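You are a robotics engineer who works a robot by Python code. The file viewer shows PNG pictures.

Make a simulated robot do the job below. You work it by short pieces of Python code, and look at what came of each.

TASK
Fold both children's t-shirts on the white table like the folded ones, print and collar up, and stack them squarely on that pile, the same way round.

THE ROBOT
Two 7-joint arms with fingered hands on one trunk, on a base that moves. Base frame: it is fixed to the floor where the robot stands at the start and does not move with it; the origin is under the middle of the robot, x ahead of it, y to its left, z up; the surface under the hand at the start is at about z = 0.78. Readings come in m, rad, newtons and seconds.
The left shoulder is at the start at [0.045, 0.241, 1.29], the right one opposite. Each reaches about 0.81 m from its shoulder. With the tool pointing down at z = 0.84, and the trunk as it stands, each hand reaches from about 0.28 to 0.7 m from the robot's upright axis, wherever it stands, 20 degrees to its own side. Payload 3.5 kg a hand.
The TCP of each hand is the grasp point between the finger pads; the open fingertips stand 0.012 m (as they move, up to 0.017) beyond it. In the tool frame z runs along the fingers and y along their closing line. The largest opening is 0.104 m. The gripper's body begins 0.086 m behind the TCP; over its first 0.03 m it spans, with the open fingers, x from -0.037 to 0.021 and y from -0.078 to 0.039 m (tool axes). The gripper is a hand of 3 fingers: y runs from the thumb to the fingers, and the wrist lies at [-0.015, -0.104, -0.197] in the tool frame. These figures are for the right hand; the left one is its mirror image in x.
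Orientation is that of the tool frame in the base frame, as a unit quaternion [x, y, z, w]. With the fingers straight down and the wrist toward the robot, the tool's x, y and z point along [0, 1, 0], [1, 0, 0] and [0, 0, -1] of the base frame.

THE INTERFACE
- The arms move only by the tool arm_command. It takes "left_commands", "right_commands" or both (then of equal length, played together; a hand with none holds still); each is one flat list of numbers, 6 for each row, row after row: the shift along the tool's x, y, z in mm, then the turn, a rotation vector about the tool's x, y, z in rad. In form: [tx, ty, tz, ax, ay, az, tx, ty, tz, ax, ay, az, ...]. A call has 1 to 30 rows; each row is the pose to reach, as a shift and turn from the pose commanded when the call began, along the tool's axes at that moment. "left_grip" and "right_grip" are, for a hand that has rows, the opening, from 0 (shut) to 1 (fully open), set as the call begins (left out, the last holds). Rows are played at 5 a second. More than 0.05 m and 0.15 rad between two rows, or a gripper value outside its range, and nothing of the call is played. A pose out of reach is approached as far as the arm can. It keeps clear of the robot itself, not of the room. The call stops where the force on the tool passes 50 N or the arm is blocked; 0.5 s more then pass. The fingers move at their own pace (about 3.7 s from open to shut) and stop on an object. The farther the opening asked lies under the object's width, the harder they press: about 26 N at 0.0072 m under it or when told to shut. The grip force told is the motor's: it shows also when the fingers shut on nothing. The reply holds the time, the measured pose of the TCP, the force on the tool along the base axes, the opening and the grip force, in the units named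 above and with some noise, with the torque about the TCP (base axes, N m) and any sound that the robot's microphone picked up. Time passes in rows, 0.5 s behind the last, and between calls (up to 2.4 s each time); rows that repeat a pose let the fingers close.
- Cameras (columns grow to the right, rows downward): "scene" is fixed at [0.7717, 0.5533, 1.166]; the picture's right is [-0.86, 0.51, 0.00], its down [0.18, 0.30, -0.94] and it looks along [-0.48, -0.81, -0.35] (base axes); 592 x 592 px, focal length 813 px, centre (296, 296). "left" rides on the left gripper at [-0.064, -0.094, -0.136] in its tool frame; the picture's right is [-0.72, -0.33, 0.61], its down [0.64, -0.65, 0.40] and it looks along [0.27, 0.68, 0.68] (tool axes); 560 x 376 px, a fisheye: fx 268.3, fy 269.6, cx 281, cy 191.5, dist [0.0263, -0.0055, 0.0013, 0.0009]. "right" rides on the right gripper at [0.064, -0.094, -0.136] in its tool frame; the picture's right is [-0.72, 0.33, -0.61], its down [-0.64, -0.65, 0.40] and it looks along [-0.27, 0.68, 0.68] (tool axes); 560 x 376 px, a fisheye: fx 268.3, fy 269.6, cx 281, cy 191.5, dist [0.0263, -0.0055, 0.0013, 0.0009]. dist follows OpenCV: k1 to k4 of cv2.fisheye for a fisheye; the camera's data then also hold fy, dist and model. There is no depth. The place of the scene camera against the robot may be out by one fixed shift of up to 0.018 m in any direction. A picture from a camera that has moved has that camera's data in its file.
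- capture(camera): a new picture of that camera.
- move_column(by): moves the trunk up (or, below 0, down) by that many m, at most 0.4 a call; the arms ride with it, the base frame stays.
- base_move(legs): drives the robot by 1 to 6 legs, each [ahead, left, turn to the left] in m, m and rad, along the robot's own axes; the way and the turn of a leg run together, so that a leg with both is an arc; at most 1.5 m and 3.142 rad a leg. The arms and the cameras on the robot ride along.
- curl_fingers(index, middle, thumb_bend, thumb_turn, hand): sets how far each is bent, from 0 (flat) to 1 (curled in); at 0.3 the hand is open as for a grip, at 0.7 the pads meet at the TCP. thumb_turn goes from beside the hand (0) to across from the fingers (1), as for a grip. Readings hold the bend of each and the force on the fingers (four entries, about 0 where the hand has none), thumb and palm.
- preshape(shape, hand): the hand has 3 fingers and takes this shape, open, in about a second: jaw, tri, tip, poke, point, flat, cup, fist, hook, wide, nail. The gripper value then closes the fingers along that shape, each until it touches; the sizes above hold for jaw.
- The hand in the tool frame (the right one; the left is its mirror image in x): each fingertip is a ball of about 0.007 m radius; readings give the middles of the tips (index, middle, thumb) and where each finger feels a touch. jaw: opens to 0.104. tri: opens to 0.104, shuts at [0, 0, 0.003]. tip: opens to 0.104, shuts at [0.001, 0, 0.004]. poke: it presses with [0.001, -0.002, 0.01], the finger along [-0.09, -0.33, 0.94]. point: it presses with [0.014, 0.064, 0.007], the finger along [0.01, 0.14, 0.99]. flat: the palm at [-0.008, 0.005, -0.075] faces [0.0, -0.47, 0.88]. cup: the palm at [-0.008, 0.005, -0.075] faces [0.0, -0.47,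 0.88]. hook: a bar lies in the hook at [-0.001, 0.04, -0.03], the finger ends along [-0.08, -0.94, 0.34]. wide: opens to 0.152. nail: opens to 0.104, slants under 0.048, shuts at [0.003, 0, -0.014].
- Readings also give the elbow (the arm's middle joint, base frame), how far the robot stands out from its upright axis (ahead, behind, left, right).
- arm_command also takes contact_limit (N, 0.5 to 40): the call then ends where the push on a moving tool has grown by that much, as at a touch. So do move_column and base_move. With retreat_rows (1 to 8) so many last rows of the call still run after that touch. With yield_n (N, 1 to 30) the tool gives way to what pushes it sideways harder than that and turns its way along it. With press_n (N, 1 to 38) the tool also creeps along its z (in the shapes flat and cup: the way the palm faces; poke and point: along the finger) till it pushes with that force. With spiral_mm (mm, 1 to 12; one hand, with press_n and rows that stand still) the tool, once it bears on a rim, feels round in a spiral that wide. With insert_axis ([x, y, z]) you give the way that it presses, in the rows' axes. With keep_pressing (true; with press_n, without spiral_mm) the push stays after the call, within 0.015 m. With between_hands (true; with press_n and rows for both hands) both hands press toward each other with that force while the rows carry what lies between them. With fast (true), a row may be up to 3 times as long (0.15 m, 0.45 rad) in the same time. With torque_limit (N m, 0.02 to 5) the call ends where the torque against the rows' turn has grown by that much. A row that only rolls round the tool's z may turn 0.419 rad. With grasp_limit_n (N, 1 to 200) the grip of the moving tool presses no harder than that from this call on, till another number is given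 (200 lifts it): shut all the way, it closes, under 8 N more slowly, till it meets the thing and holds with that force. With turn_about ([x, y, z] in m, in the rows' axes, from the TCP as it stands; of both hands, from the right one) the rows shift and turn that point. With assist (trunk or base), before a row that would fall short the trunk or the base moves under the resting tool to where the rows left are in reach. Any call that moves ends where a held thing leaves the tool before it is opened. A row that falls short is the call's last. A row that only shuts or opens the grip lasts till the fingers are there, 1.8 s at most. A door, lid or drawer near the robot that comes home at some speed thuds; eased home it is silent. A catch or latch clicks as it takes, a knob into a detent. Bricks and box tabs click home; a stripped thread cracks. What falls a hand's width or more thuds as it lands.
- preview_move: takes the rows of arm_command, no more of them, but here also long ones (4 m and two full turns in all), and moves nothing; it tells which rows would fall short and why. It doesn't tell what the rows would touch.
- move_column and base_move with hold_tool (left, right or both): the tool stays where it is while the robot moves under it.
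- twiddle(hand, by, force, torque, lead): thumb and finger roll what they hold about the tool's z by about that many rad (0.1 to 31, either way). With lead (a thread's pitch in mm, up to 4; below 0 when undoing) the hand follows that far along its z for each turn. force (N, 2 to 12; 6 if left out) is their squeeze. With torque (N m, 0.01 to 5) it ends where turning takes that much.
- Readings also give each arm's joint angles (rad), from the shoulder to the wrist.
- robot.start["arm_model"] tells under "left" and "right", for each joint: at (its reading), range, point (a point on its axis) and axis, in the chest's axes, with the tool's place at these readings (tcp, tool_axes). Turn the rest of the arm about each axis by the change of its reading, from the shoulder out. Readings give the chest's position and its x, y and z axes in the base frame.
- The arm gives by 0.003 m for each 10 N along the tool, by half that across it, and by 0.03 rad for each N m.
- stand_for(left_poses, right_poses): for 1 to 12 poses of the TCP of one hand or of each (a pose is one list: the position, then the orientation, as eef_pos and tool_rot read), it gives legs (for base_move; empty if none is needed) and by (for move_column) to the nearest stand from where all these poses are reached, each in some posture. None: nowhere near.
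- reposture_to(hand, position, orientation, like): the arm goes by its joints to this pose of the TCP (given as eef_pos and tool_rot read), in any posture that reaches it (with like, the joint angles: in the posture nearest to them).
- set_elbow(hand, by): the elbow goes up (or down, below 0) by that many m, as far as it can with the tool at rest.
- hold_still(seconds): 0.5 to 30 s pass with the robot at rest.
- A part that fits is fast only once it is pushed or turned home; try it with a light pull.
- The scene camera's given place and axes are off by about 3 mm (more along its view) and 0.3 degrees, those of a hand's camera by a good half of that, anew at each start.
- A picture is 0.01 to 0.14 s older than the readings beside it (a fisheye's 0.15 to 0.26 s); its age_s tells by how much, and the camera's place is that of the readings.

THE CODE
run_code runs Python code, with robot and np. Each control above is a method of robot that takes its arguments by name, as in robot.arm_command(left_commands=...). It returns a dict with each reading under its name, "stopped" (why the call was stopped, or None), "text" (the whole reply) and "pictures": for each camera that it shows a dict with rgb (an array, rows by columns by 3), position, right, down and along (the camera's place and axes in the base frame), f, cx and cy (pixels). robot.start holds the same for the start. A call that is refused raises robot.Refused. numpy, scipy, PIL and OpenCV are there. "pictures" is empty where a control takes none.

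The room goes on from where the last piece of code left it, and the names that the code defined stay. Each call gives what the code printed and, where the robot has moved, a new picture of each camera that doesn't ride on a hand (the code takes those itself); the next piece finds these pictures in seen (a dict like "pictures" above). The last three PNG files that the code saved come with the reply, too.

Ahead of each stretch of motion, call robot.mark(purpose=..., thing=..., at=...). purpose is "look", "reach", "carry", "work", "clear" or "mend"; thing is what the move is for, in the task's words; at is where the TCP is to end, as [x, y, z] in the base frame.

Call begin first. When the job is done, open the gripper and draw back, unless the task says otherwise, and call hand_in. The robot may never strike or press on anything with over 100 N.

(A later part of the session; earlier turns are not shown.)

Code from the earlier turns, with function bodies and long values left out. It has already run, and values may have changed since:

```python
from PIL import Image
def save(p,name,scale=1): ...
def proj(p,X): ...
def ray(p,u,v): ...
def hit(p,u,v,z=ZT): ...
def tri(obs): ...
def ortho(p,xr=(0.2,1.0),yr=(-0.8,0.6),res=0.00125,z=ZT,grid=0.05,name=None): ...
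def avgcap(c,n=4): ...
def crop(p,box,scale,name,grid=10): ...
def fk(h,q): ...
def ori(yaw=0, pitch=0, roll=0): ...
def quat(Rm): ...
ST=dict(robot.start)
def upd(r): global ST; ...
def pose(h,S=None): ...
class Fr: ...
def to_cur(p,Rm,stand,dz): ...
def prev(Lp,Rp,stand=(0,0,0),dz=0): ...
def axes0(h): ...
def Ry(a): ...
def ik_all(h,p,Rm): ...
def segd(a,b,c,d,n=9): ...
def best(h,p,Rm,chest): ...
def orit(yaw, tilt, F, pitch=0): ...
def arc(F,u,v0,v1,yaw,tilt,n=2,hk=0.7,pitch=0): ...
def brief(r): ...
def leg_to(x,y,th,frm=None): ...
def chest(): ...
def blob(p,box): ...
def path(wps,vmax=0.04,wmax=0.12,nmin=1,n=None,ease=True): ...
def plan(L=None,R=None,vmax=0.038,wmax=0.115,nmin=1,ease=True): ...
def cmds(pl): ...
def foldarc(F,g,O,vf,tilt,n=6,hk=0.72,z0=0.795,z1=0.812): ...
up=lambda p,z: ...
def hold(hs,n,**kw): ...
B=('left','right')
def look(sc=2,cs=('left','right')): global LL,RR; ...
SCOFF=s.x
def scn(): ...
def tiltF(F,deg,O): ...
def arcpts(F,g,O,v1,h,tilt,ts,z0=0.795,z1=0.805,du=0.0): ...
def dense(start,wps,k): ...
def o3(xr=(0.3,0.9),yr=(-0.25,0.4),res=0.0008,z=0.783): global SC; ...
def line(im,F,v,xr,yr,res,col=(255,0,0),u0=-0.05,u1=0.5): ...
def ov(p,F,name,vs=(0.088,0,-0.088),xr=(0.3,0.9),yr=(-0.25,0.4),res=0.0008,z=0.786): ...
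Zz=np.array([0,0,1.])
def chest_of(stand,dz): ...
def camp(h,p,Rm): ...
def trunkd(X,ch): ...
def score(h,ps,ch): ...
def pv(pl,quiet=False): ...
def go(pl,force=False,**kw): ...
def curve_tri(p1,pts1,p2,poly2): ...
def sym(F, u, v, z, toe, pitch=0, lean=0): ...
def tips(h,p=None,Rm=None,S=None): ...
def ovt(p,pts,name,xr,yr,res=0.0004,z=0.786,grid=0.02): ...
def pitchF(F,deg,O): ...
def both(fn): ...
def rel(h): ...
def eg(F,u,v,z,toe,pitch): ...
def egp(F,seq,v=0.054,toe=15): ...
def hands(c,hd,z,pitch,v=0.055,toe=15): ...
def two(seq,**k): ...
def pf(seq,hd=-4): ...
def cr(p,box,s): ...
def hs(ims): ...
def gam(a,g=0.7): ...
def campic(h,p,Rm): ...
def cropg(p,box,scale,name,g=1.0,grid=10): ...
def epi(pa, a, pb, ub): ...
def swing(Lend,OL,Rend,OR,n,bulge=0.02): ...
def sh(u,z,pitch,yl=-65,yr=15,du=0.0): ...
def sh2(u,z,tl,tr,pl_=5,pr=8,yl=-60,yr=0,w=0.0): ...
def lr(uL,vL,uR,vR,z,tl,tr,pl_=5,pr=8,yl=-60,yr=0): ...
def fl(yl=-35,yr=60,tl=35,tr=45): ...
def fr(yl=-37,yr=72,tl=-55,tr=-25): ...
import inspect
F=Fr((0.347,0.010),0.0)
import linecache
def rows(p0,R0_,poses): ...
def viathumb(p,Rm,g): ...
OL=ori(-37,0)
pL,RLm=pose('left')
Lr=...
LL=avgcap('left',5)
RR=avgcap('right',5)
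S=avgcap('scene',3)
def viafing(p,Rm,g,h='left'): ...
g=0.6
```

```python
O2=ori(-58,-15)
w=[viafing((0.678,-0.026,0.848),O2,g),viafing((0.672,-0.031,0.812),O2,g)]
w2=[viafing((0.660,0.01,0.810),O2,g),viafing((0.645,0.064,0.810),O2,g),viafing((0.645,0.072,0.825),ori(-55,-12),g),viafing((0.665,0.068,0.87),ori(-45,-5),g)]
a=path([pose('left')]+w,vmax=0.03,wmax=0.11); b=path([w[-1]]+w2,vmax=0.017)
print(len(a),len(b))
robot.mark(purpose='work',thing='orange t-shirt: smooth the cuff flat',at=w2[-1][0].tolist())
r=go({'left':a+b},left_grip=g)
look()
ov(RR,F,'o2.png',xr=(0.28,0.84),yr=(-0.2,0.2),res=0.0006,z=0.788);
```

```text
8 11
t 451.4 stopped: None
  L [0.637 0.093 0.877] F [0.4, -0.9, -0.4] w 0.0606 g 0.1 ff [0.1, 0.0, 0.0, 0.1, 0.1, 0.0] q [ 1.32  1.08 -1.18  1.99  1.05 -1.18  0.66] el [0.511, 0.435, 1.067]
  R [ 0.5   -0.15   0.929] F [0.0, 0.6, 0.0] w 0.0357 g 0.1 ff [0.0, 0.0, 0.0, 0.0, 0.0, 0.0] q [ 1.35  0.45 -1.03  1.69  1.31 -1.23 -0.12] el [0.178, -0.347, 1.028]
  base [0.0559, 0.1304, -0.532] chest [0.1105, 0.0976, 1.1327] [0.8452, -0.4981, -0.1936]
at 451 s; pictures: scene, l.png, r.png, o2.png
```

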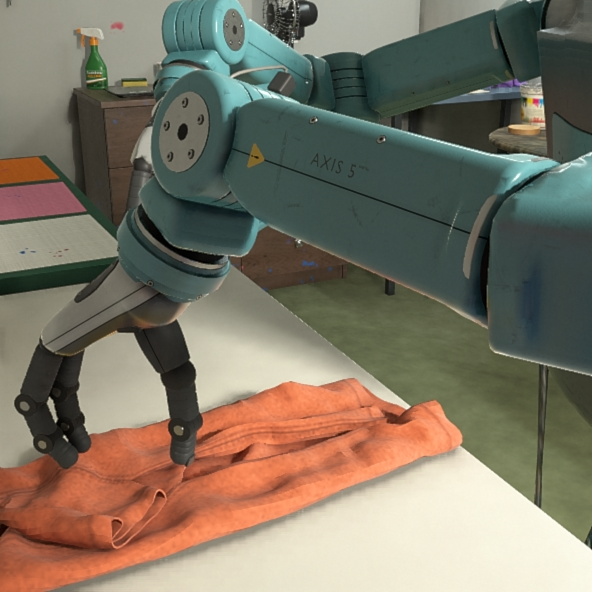

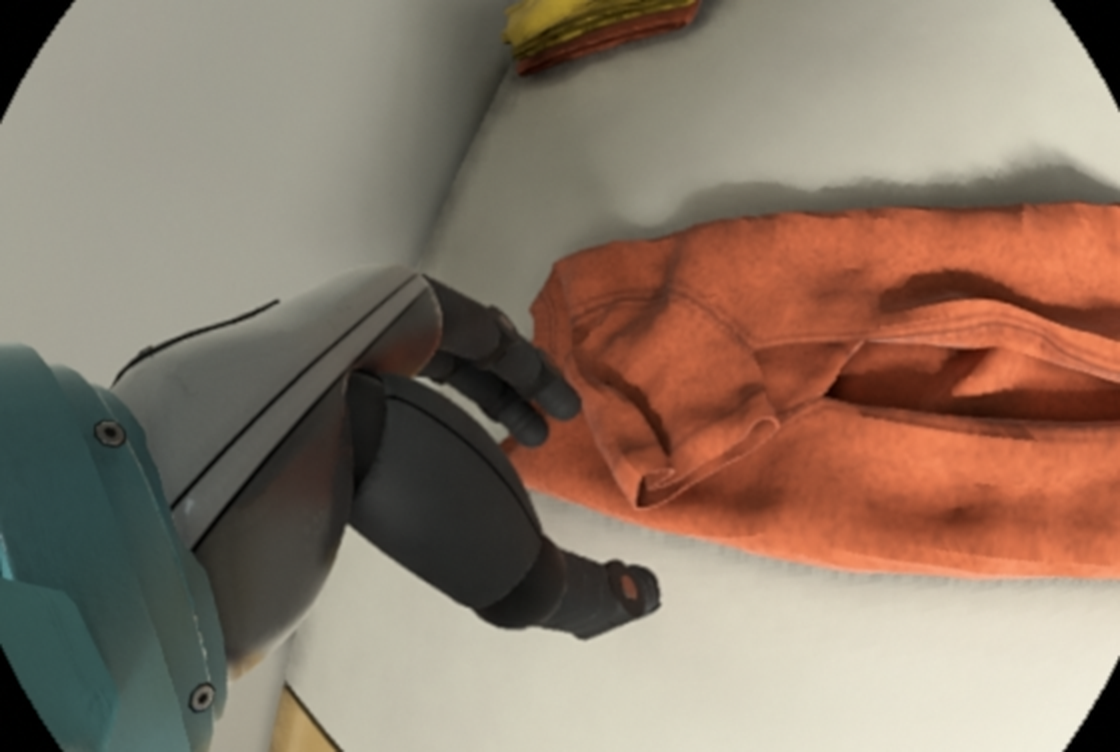

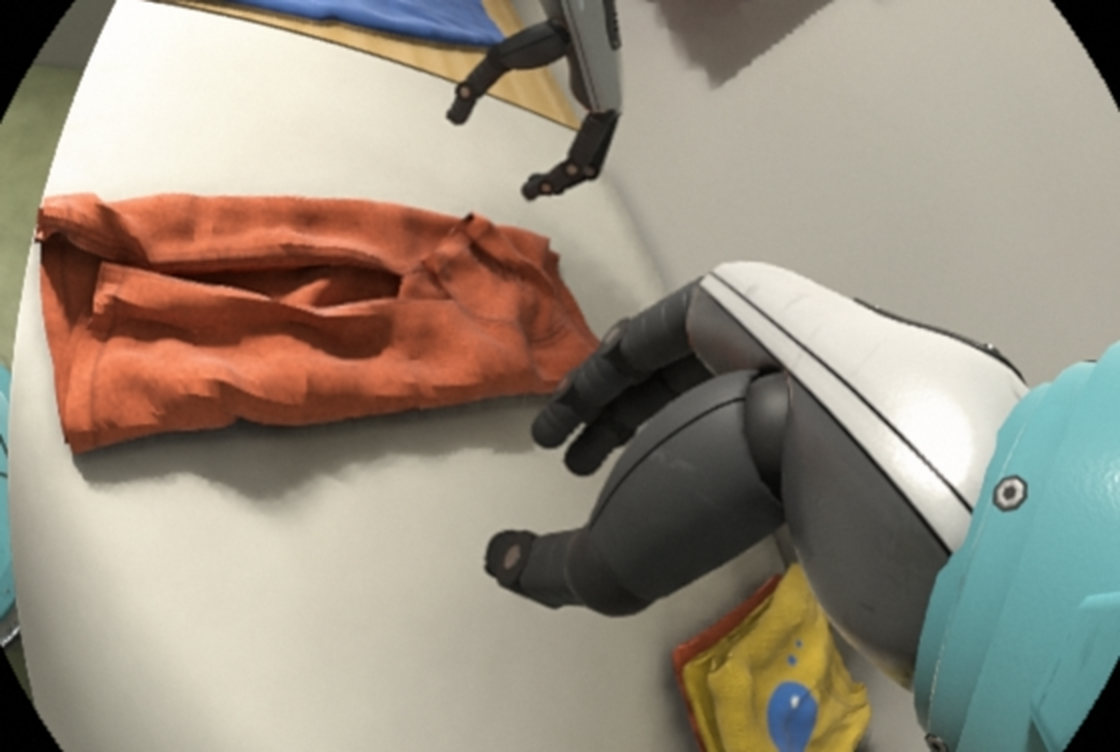

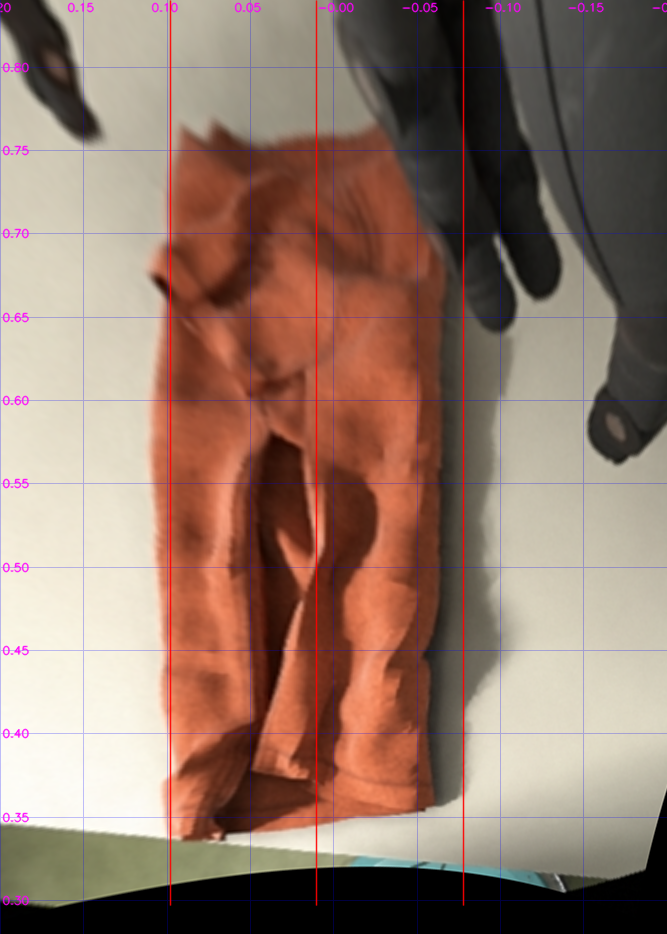

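```python
LL=avgcap('left',5)
ov(LL,F,'o1.png',xr=(0.5,0.82),yr=(-0.12,0.16),res=0.0004,z=0.79)
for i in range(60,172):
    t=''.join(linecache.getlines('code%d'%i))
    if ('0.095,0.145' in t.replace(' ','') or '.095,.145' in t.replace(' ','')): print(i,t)
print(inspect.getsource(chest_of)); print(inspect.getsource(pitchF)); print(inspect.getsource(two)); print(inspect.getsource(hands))
```

```text
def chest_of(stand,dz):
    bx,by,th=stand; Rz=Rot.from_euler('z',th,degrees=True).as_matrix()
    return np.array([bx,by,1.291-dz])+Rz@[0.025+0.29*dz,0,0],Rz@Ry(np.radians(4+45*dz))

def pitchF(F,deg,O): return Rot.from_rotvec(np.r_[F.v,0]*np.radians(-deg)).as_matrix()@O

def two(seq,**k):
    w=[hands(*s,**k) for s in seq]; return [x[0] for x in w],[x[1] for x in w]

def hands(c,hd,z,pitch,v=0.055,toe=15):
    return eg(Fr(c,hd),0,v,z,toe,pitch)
at 451 s; pictures: o1.png
```

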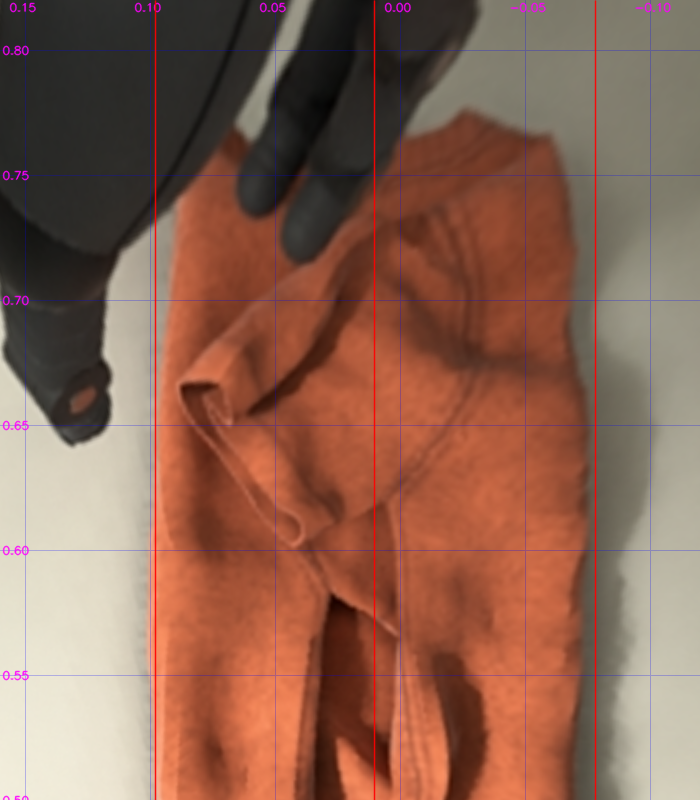

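```python
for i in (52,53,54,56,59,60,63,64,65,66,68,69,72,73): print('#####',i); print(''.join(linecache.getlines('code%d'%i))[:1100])
gL=np.array([0.728,0.066,0.795]); gR=np.array([0.732,-0.040,0.795])
for st in [(0.088,0.015,0),(0.09,0.05,-5),(0.092,0.08,-8)]:
    ch=chest_of(st,0.16)
    print(st,[round(score(h,[(p+[d,0,0],O_)],ch),2) for h,p,O_ in (('left',gL,ori(-29)),('right',gR,ori(29))) for d in (0,0.025)])
```

```text
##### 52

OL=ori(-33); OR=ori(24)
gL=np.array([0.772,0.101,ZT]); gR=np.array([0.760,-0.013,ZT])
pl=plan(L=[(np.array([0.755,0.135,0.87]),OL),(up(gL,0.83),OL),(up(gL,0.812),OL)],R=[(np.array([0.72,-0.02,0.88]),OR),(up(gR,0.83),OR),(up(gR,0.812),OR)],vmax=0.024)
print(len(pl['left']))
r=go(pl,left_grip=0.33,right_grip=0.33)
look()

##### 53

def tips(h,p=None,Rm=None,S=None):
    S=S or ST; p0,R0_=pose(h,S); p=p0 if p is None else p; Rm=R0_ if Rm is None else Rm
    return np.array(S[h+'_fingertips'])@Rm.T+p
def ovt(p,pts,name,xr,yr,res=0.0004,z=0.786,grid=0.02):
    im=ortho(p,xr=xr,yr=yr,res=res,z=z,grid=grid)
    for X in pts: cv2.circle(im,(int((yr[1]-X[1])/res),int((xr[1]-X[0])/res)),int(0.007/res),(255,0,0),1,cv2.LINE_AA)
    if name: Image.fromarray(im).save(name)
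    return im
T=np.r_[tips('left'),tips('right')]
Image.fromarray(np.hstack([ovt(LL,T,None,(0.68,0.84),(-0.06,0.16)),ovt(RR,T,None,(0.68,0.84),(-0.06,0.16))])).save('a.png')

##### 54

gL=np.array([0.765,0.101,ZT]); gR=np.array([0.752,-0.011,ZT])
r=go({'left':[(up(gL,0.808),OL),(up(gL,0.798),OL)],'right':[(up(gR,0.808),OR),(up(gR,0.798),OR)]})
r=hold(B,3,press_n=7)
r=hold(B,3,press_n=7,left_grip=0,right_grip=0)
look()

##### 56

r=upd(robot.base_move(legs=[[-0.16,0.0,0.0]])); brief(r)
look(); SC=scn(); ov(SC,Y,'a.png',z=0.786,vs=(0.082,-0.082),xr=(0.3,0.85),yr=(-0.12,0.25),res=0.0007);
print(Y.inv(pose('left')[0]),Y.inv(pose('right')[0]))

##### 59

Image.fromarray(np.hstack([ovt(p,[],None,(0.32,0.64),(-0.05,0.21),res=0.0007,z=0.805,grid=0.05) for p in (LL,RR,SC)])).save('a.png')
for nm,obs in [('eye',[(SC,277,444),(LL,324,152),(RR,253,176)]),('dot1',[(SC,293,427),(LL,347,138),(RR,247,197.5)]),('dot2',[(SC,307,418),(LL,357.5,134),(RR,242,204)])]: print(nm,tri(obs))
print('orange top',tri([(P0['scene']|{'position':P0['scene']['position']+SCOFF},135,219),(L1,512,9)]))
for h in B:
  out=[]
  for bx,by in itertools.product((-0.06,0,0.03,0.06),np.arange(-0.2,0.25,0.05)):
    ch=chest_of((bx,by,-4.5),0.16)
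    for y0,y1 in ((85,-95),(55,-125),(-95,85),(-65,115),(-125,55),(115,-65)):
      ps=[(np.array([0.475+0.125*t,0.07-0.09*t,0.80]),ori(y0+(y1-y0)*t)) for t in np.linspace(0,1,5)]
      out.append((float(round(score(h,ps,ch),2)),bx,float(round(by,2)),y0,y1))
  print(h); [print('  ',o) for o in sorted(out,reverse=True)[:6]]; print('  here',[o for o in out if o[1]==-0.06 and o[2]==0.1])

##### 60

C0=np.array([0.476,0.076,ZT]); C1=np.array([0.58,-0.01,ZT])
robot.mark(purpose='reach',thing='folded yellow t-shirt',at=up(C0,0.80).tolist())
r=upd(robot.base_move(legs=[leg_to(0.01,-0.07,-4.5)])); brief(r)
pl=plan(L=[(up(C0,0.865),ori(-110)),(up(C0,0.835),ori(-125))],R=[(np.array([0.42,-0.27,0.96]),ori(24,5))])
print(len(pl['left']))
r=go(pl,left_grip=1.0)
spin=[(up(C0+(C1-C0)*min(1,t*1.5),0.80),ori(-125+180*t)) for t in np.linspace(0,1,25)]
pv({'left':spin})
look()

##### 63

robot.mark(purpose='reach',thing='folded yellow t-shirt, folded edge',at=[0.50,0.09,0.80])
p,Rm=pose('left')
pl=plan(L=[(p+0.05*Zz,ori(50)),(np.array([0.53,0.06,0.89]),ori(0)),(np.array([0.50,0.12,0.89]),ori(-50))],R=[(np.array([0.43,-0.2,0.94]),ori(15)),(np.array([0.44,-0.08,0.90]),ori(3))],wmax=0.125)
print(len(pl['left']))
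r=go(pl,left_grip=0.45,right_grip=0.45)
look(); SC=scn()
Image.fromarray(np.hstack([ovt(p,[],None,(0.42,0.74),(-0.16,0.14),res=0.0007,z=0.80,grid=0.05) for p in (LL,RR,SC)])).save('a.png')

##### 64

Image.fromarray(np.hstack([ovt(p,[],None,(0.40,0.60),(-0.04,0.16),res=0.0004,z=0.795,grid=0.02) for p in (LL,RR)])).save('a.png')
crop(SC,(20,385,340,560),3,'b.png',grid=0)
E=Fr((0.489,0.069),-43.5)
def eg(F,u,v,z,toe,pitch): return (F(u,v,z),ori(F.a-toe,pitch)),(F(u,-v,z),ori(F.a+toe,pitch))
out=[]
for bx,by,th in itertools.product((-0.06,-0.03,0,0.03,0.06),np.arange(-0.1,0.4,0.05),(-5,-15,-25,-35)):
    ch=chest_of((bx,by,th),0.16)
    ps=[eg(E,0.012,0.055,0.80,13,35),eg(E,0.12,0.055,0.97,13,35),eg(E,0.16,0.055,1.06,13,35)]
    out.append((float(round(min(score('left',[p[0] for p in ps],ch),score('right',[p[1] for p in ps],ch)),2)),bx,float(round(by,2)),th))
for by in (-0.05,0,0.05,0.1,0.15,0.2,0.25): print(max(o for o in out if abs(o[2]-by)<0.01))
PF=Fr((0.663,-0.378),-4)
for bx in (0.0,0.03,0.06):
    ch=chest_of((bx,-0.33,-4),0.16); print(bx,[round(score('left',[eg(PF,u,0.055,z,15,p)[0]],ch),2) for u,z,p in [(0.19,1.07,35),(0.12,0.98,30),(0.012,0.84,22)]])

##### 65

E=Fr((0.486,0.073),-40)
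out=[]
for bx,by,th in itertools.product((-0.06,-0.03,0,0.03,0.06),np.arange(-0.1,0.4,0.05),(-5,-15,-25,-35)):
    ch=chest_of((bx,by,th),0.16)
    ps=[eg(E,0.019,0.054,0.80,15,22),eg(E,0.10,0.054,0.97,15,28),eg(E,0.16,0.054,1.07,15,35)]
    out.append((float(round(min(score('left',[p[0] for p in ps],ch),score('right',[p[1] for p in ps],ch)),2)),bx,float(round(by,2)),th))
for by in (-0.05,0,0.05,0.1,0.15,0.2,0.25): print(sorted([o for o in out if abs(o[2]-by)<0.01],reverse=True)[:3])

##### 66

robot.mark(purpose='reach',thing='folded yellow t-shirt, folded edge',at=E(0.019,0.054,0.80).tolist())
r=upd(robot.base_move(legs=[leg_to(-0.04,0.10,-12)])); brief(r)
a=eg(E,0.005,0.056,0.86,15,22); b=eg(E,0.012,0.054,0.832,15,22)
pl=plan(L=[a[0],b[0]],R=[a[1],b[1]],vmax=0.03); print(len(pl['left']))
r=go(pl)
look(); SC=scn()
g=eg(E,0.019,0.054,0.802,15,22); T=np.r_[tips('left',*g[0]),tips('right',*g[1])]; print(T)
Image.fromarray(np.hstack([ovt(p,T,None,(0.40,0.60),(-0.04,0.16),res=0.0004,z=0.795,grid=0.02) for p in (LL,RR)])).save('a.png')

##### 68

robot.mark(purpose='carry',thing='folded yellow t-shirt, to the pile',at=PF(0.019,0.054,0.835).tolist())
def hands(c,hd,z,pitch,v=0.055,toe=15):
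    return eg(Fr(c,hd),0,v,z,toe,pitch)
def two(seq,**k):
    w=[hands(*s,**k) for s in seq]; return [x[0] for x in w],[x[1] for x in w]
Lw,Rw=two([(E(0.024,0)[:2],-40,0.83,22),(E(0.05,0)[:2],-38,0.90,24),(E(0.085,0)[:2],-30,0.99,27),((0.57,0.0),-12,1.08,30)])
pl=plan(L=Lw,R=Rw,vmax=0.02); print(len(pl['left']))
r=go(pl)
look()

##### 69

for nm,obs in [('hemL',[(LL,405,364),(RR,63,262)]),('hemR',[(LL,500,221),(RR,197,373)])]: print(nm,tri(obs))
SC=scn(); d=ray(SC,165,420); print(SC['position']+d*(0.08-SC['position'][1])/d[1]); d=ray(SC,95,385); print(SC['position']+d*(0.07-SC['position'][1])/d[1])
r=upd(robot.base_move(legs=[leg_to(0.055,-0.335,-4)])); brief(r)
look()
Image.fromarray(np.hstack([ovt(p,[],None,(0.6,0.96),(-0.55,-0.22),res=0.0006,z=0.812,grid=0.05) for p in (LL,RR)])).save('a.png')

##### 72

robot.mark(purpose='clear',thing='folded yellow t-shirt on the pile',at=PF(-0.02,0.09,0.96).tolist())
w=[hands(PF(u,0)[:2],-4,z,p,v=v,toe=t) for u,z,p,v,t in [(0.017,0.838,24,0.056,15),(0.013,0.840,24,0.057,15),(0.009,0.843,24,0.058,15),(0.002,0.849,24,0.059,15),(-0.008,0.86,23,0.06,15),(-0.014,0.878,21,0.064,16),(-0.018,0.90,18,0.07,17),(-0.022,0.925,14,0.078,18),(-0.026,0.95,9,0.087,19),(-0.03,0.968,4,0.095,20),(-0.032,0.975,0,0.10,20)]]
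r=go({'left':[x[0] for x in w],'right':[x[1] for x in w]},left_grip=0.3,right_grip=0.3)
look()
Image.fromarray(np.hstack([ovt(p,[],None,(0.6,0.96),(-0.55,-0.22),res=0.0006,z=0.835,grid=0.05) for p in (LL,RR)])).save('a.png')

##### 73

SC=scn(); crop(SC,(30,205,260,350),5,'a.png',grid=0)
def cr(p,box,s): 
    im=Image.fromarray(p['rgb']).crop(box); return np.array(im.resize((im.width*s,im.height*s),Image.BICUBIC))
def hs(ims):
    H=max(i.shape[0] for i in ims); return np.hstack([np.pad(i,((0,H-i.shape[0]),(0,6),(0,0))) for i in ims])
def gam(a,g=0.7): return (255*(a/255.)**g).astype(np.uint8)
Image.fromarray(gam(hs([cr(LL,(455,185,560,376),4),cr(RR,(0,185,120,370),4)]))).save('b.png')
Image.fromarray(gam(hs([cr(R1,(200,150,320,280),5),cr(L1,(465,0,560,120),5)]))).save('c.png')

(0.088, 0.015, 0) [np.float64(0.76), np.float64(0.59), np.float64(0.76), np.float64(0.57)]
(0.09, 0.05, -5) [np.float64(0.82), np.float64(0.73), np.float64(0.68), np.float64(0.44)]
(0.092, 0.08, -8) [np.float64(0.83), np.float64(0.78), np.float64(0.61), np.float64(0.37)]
at 451 s; pictures: none, as the robot has not moved
```

```python
F=Fr((0.347,0.019),-0.5)
OL=ori(-31); OR=ori(30)
gL=np.array([0.725,0.066,0.795]); gR=np.array([0.730,-0.041,0.795])
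robot.mark(purpose='reach',thing='orange t-shirt, both shoulder corners',at=gL.tolist())
r=upd(robot.base_move(legs=[leg_to(0.086,0.04,-5)])); brief(r)
pl=plan(L=[(np.array([0.70,0.11,0.868]),ori(-32)),(up(gL,0.835),OL),(up(gL,0.818),OL)],R=[(np.array([0.70,-0.045,0.885]),ori(36)),(up(gR,0.835),OR),(up(gR,0.818),OR)],vmax=0.028)
print(len(pl['left']))
r=go(pl,left_grip=0.34,right_grip=0.34)
look()
T=np.r_[tips('left'),tips('right')]
Image.fromarray(np.hstack([ovt(LL,T,None,(0.64,0.81),(-0.1,0.12),z=0.789),ovt(RR,T,None,(0.64,0.81),(-0.1,0.12),z=0.789)])).save('a.png')
```

```text
t 453.2 stopped: None
  L [0.627 0.261 0.877] F [-0.1, -0.6, 0.1] w 0.0606 g 0.1 ff [0.1, 0.0, 0.0, 0.0, 0.1, 0.1] q [ 1.32  1.08 -1.18  1.99  1.05 -1.18  0.66] el [0.365, 0.514, 1.067]
  R [ 0.609 -0.017  0.93 ] F [0.6, 0.7, 0.0] w 0.0357 g 0.1 ff [0.0, 0.0, 0.1, 0.1, 0.1, 0.0] q [ 1.35  0.45 -1.03  1.69  1.31 -1.23 -0.12] el [0.405, -0.335, 1.028]
  base [0.0815, 0.0442, -0.082] chest [0.1503, 0.0366, 1.1328] [0.9778, -0.0809, -0.1932]
11
t 455.9 stopped: None
  L [0.726 0.065 0.818] F [-0.2, -0.5, 0.8] w 0.0357 g 0.0 ff [0.1, 0.0, 0.0, 0.0, 0.0, 0.1] q [ 1.34  0.41 -1.27  1.35  0.87 -1.01  0.5 ] el [0.463, 0.346, 1.019]
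  R [ 0.73  -0.041  0.818] F [-0.3, 0.1, 0.3] w 0.0363 g 0.1 ff [0.0, 0.0, 0.1, 0.1, 0.1, 0.0] q [ 1.3   0.22 -1.12  1.14  0.89 -1.02  0.21] el [0.419, -0.268, 1.005]
  base [0.0815, 0.0441, -0.082] chest [0.1506, 0.0363, 1.133] [0.9778, -0.0808, -0.1932]
at 456 s; pictures: scene, l.png, r.png, a.png
```

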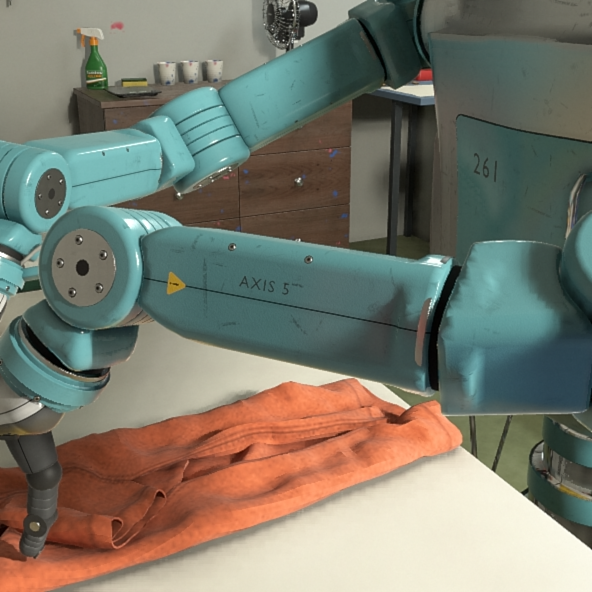

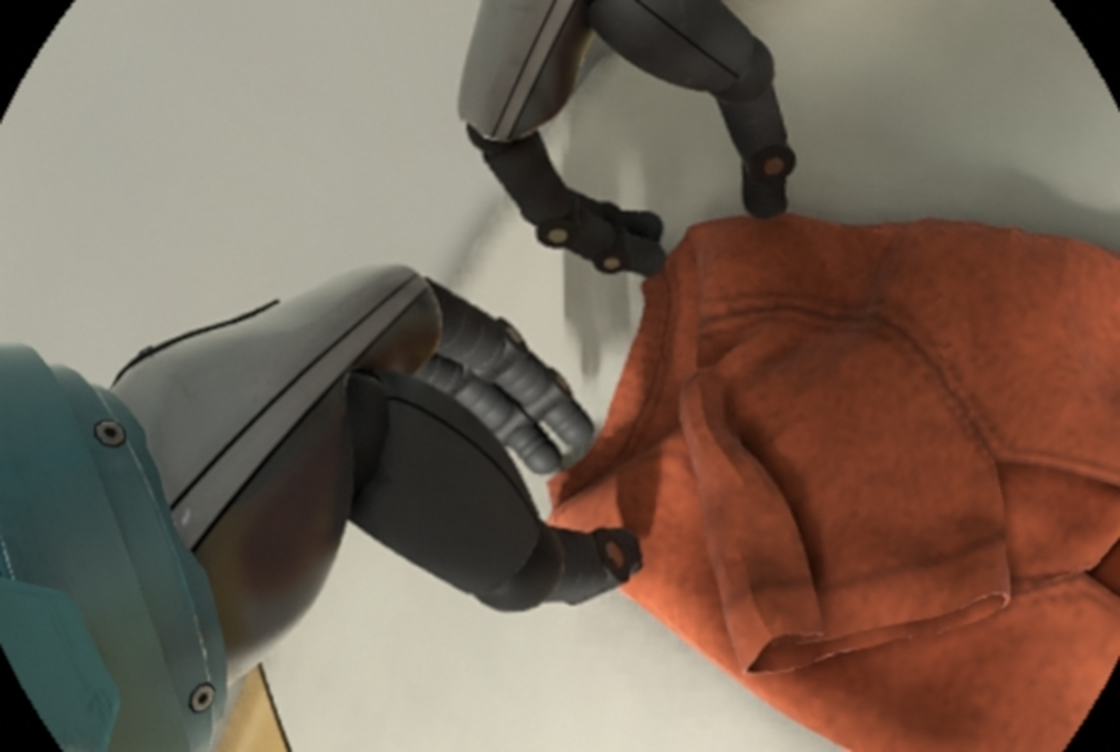

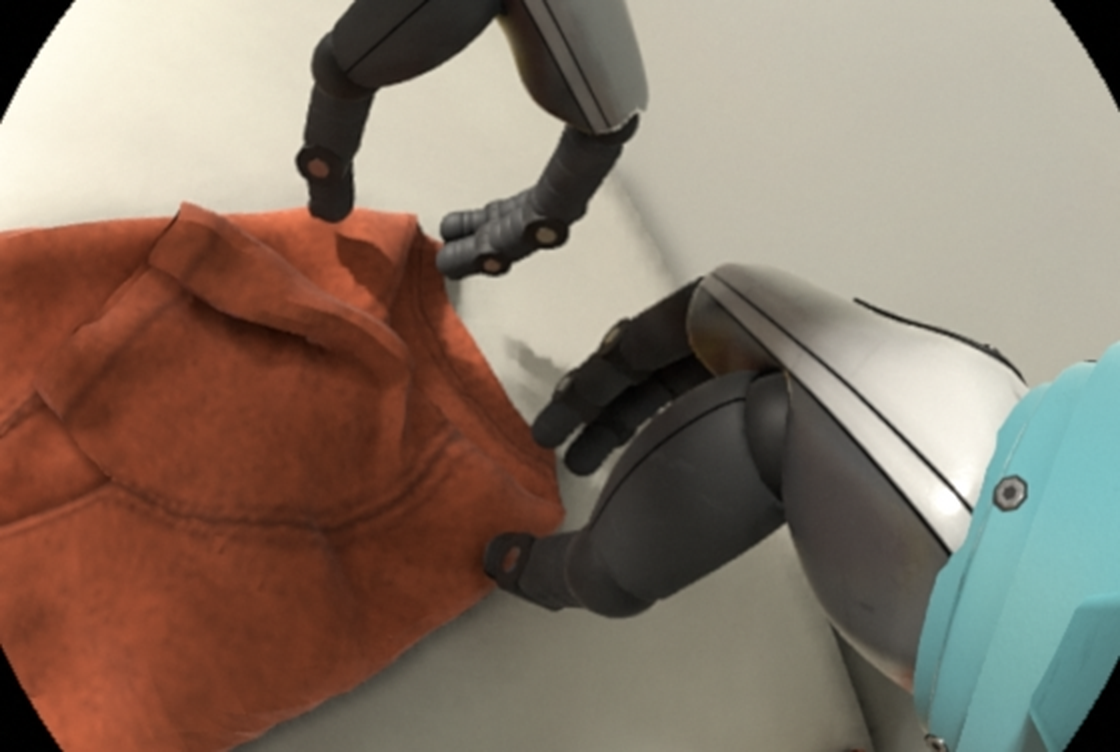

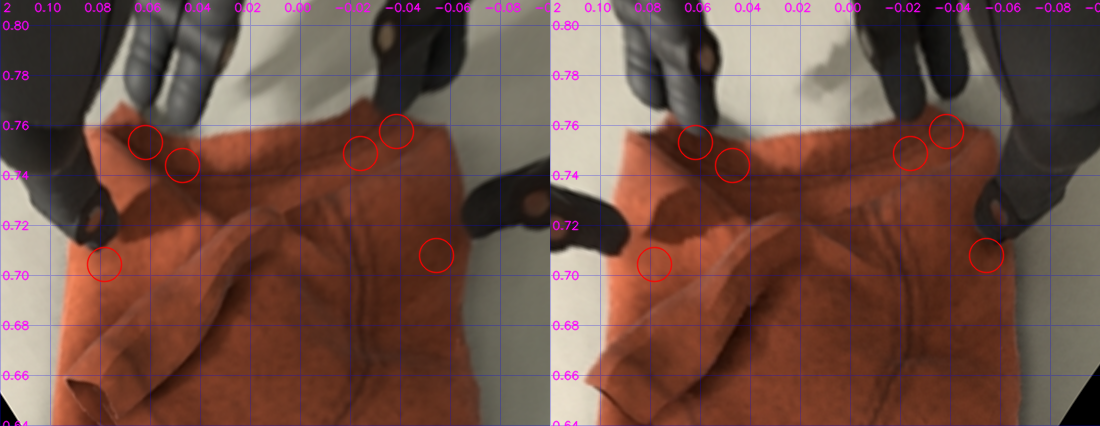

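```python
gL=np.array([0.721,0.066,0.795]); gR=np.array([0.724,-0.040,0.795])
r=go({'left':[(up(gL,0.808),OL),(up(gL,0.799),OL)],'right':[(up(gR,0.808),OR),(up(gR,0.799),OR)]})
r=hold(B,3,press_n=7)
r=hold(B,3,press_n=7,left_grip=0,right_grip=0)
look()
```

```text
t 456.7 stopped: None
  L [0.721 0.067 0.799] F [0.3, -0.4, 0.8] w 0.0357 g 0.0 ff [0.0, 0.0, 0.1, 0.0, 0.0, 0.0] q [ 1.31  0.4  -1.28  1.34  0.85 -0.99  0.51] el [0.459, 0.346, 1.01]
  R [ 0.724 -0.04   0.799] F [-0.3, -0.1, -0.4] w 0.0363 g 0.0 ff [0.1, 0.0, 0.0, 0.1, 0.0, 0.0] q [ 1.26  0.22 -1.13  1.15  0.86 -1.    0.22] el [0.414, -0.269, 0.995]
  base [0.0815, 0.0441, -0.082] chest [0.1507, 0.0363, 1.133] [0.9778, -0.0808, -0.1933]
t 457.5 stopped: None
  L [0.721 0.067 0.795] F [0.6, 0.2, 5.1] w 0.0359 g 0.0 ff [0.1, 0.0, 0.1, 0.1, 0.0, 0.0] q [ 1.3   0.4  -1.28  1.33  0.84 -0.98  0.5 ] el [0.458, 0.345, 1.008]
  R [ 0.724 -0.04   0.795] F [0.0, 0.3, 8.1] w 0.0369 g 0.0 ff [0.0, 0.1, 0.0, 0.0, 0.0, 0.0] q [ 1.25  0.22 -1.13  1.13  0.86 -0.99  0.22] el [0.414, -0.267, 0.993]
  base [0.0815, 0.0441, -0.082] chest [0.1495, 0.0364, 1.1334] [0.9781, -0.0809, -0.192]
t 460.4 stopped: None
  L [0.721 0.066 0.795] F [0.2, 1.0, 8.2] w 0.0 g 26.5 ff [0.0, 0.0, 0.0, 0.0, 0.0, 0.1] q [ 1.3   0.4  -1.28  1.33  0.84 -0.98  0.5 ] el [0.458, 0.344, 1.007]
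  R [ 0.724 -0.04   0.795] F [0.1, 0.1, 6.7] w 0.0 g 25.9 ff [0.0, 0.1, 0.0, 0.0, 0.0, 0.0] q [ 1.25  0.22 -1.13  1.14  0.86 -0.99  0.22] el [0.414, -0.267, 0.993]
  base [0.0815, 0.0441, -0.082] chest [0.1493, 0.0364, 1.1332] [0.9781, -0.0808, -0.1919]
at 461 s; pictures: scene, l.png, r.png
```

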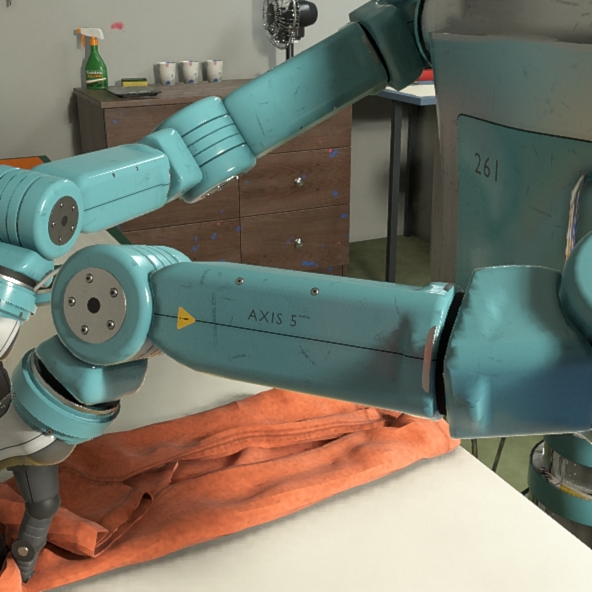

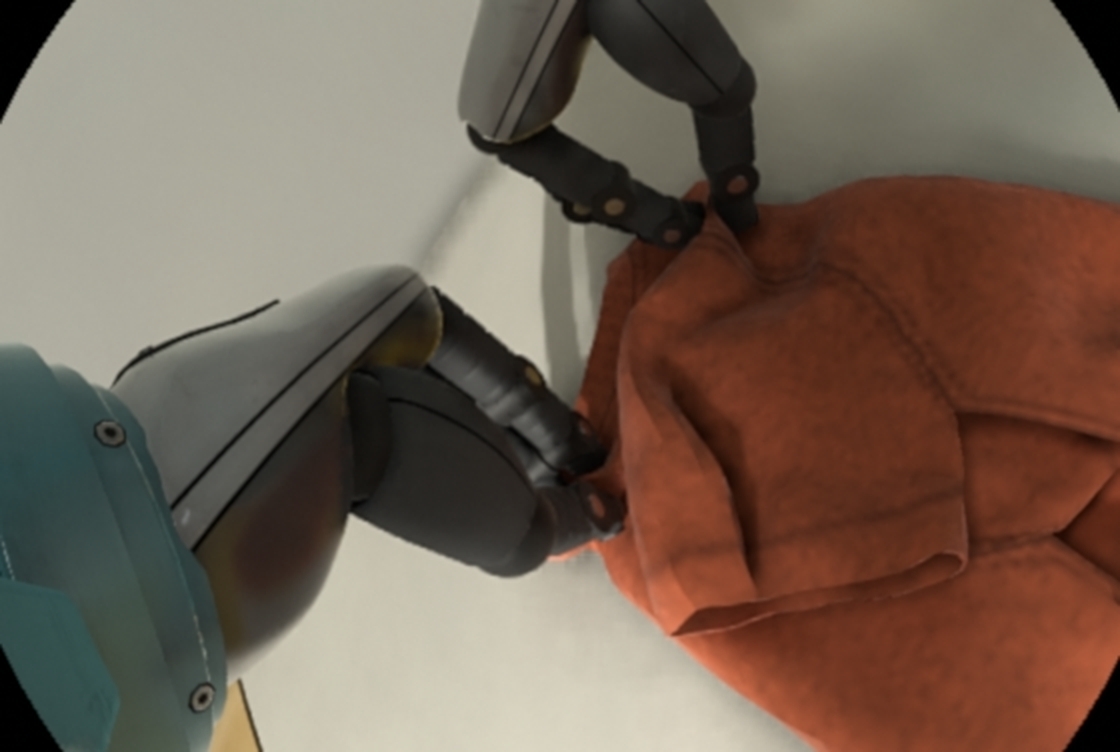

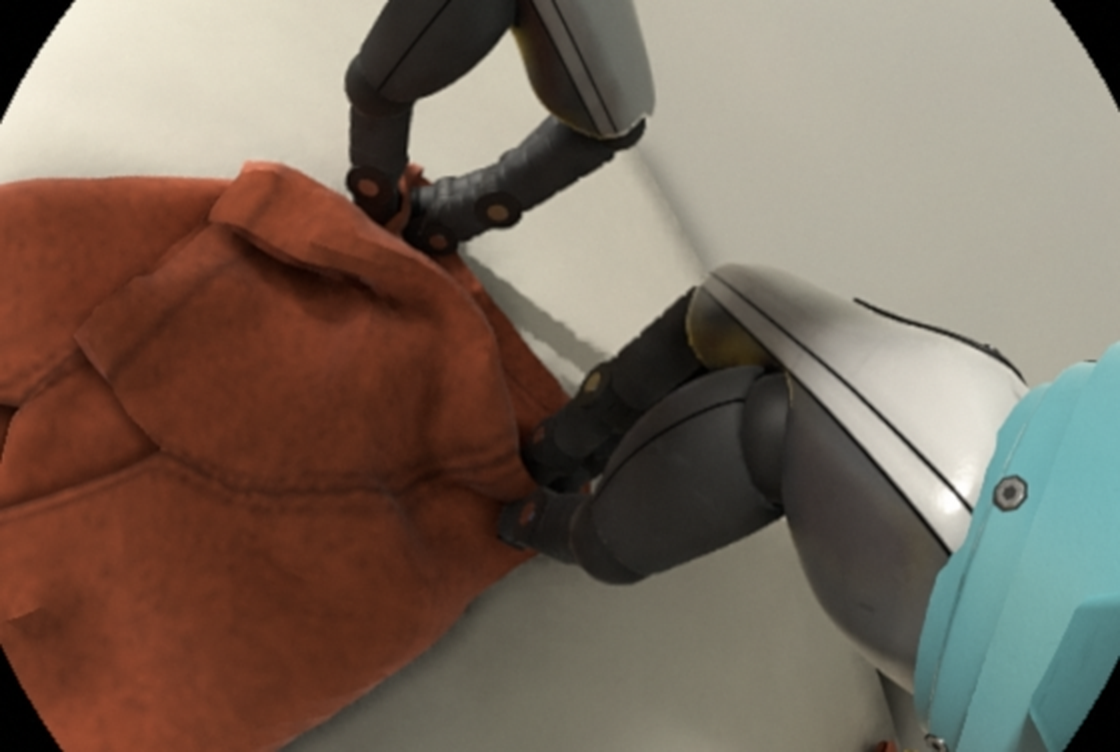

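```python
U=np.r_[F.u,0]; G={'left':gL.copy(),'right':gR.copy()}; O={'left':OL,'right':OR}
robot.mark(purpose='work',thing='orange t-shirt, fold the collar half over onto the hem',at=[0.445,0.068,0.82])
pl={h:path([pose(h)]+[(G[h]+du*U+dz*Zz,pitchF(F,p,O[h])) for du,dz,p in [(0.003,0.025,2),(0.002,0.065,5),(-0.014,0.11,10),(-0.05,0.145,16)]],n=12) for h in B}
r=go(pl)
look(); S=scn(); save(S,'s.png',2)
```

```text
t 463.4 stopped: None
  L [0.671 0.067 0.936] F [0.5, -1.2, -0.8] w 0.0 g 26.6 ff [0.0, 0.0, 0.1, 0.0, 0.0, 0.0] q [ 1.4   0.57 -1.22  1.94  0.61 -1.28  0.8 ] el [0.455, 0.394, 1.044]
  R [ 0.674 -0.04   0.935] F [0.4, 0.2, -1.0] w 0.0 g 25.5 ff [0.1, 0.1, 0.1, 0.0, 0.0, 0.0] q [ 1.3   0.44 -1.07  1.81  0.64 -1.24  0.54] el [0.401, -0.331, 1.015]
  base [0.0815, 0.0441, -0.082] chest [0.1508, 0.0363, 1.1329] [0.9778, -0.0808, -0.1935]
at 464 s; pictures: scene, l.png, r.png, s.png
```

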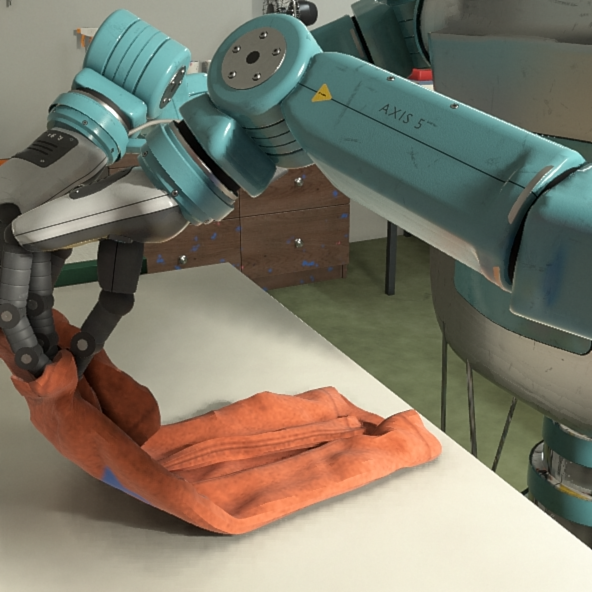

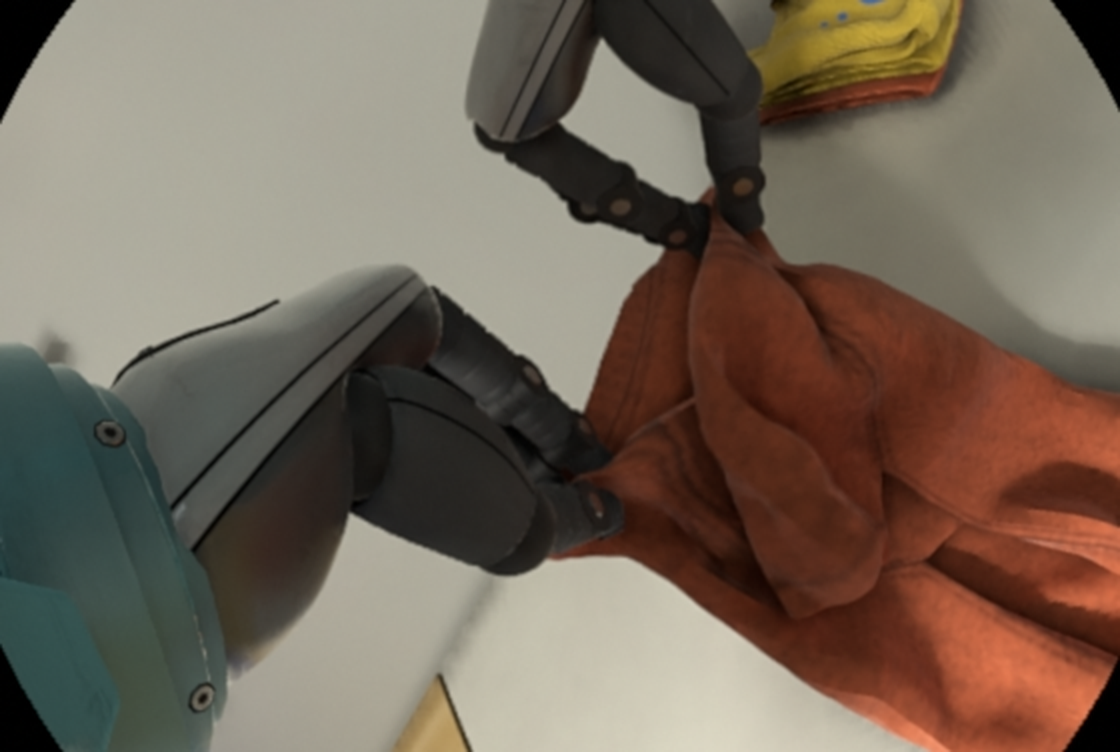

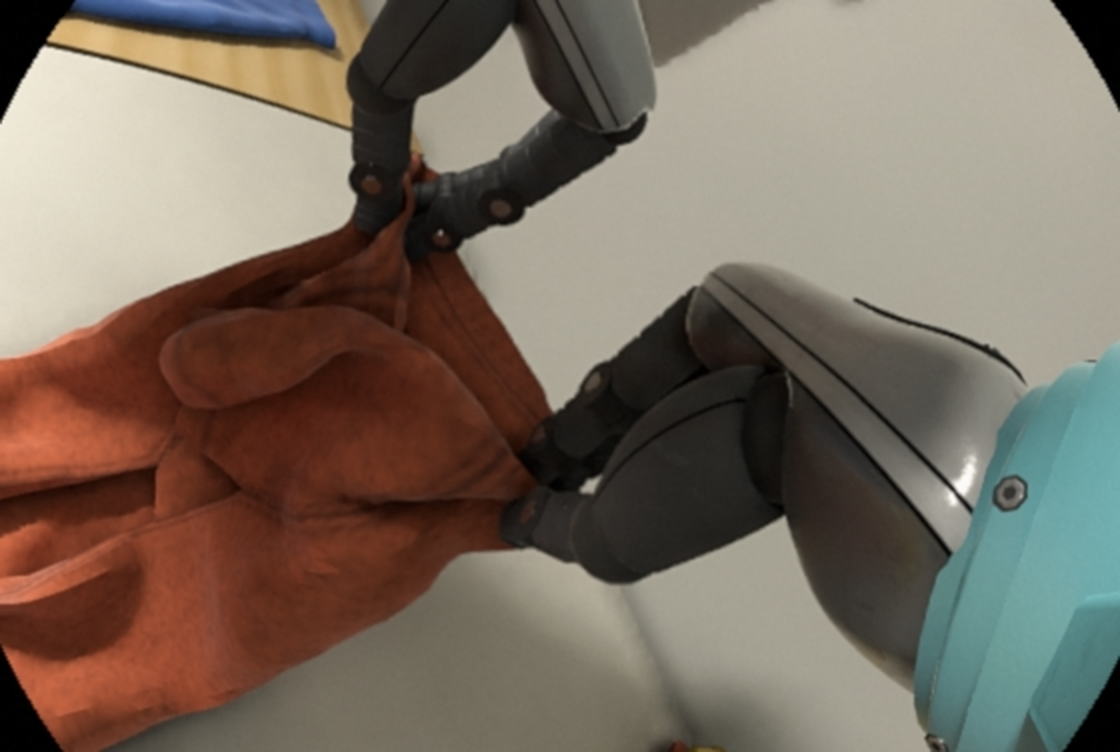

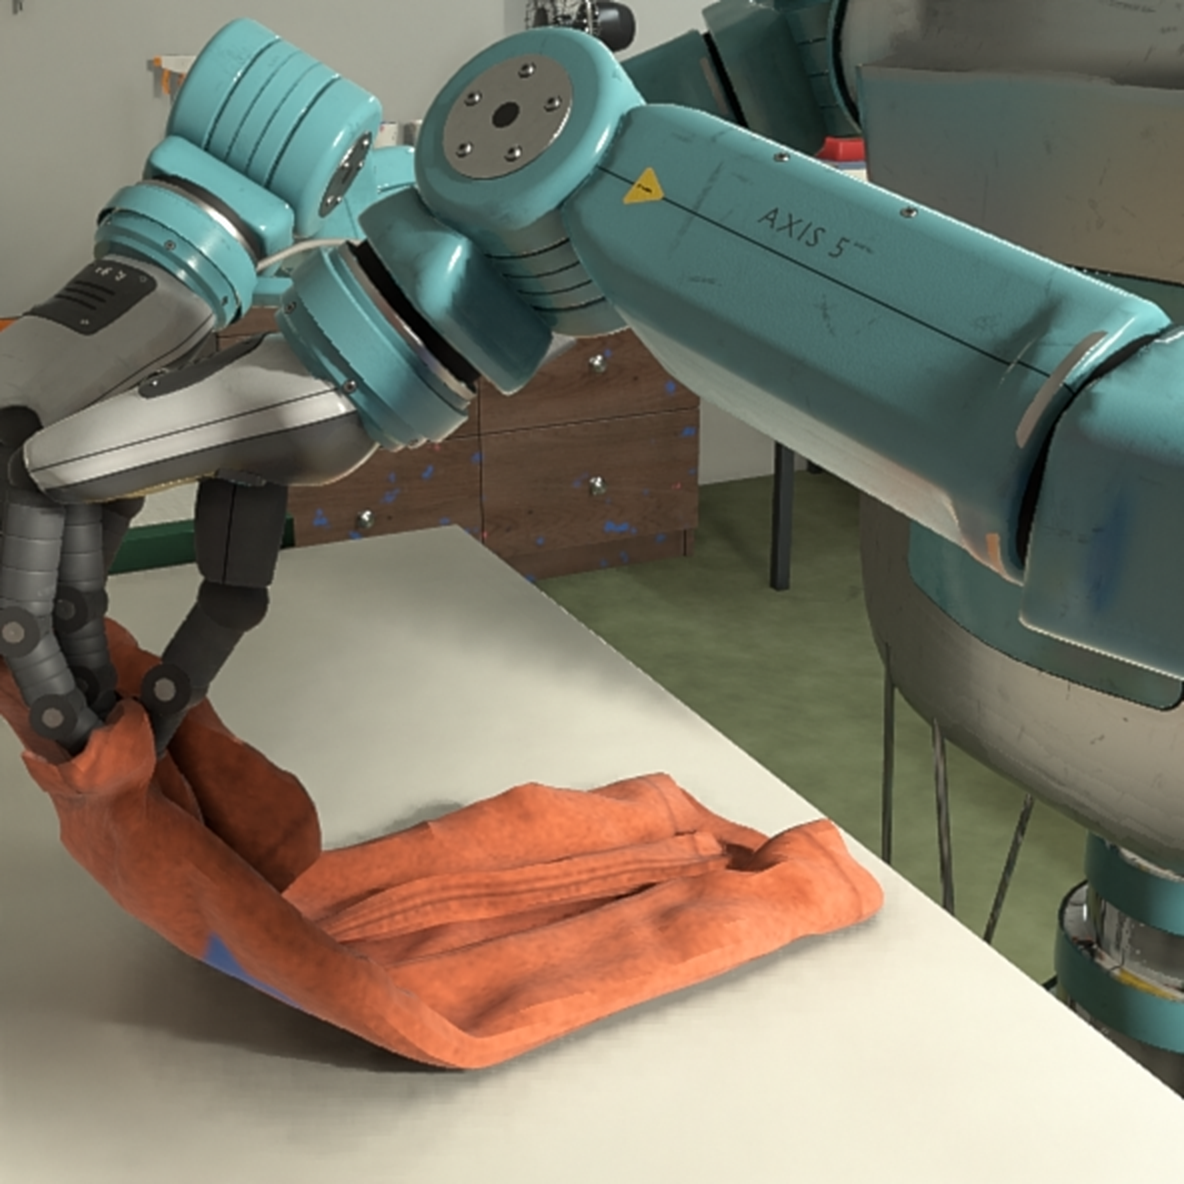

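```python
for nm,(u,v,z) in dict(hemL=(441,452,0.789),kink=(238,533,0.783),hemR=(333,386,0.795),mid=(330,496,0.783)).items(): print(nm,hit(S,u,v,z))
ov(S,F,'a.png',z=0.786,vs=(0.082,-0.082),xr=(0.3,0.75),yr=(-0.15,0.2),res=0.0006);
for st in [(-0.03,0.045,-5),(-0.06,0.045,-5),(-0.08,0.045,-5)]:
    ch=chest_of(st,0.16)
    print(st,[round(score(h,[(np.array([x,G[h][1],z]),pitchF(F,p,O[h]))],ch),2) for h in B for x,z,p in ((0.42,0.82,36),(0.365,0.817,15))])
```

```text
hemL [0.37  0.098 0.789]
kink [0.568 0.102 0.783]
hemR [ 0.388 -0.044  0.795]
mid [0.483 0.097 0.783]
(-0.03, 0.045, -5) [np.float64(0.2), np.float64(0.07), np.float64(0.23), np.float64(0.09)]
(-0.06, 0.045, -5) [np.float64(0.28), np.float64(0.14), np.float64(0.32), np.float64(0.18)]
(-0.08, 0.045, -5) [np.float64(0.33), np.float64(0.2), np.float64(0.38), np.float64(0.25)]
at 464 s; pictures: a.png
```

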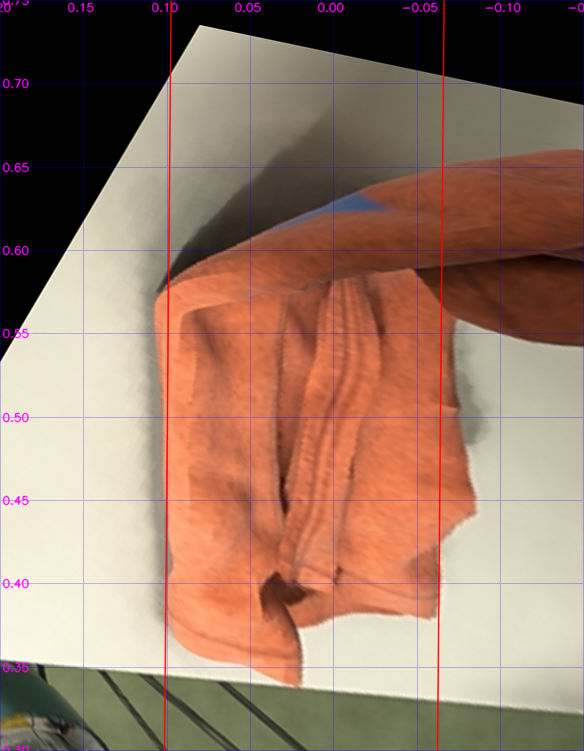

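```python
bx,by,bt=ST['robot x, y, heading']
r=upd(robot.base_move(legs=[leg_to(bx-0.16,by+0.004,np.degrees(bt))])); brief(r)
look(); S=scn(); save(S,'s.png',2)
```

```text
t 465.9 stopped: None
  L [0.513 0.071 0.936] F [0.8, -1.1, -0.5] w 0.0 g 26.3 ff [0.0, 0.1, 0.0, 0.0, 0.1, 0.0] q [ 1.4   0.58 -1.22  1.94  0.6  -1.27  0.8 ] el [0.296, 0.399, 1.043]
  R [ 0.515 -0.036  0.936] F [0.8, 0.9, -0.6] w 0.0 g 26.3 ff [0.1, 0.1, 0.0, 0.0, 0.0, 0.0] q [ 1.3   0.44 -1.08  1.81  0.63 -1.24  0.54] el [0.242, -0.326, 1.015]
  base [-0.0753, 0.0478, -0.082] chest [-0.008, 0.0408, 1.133] [0.9777, -0.0822, -0.193]
at 467 s; pictures: scene, l.png, r.png, s.png
```

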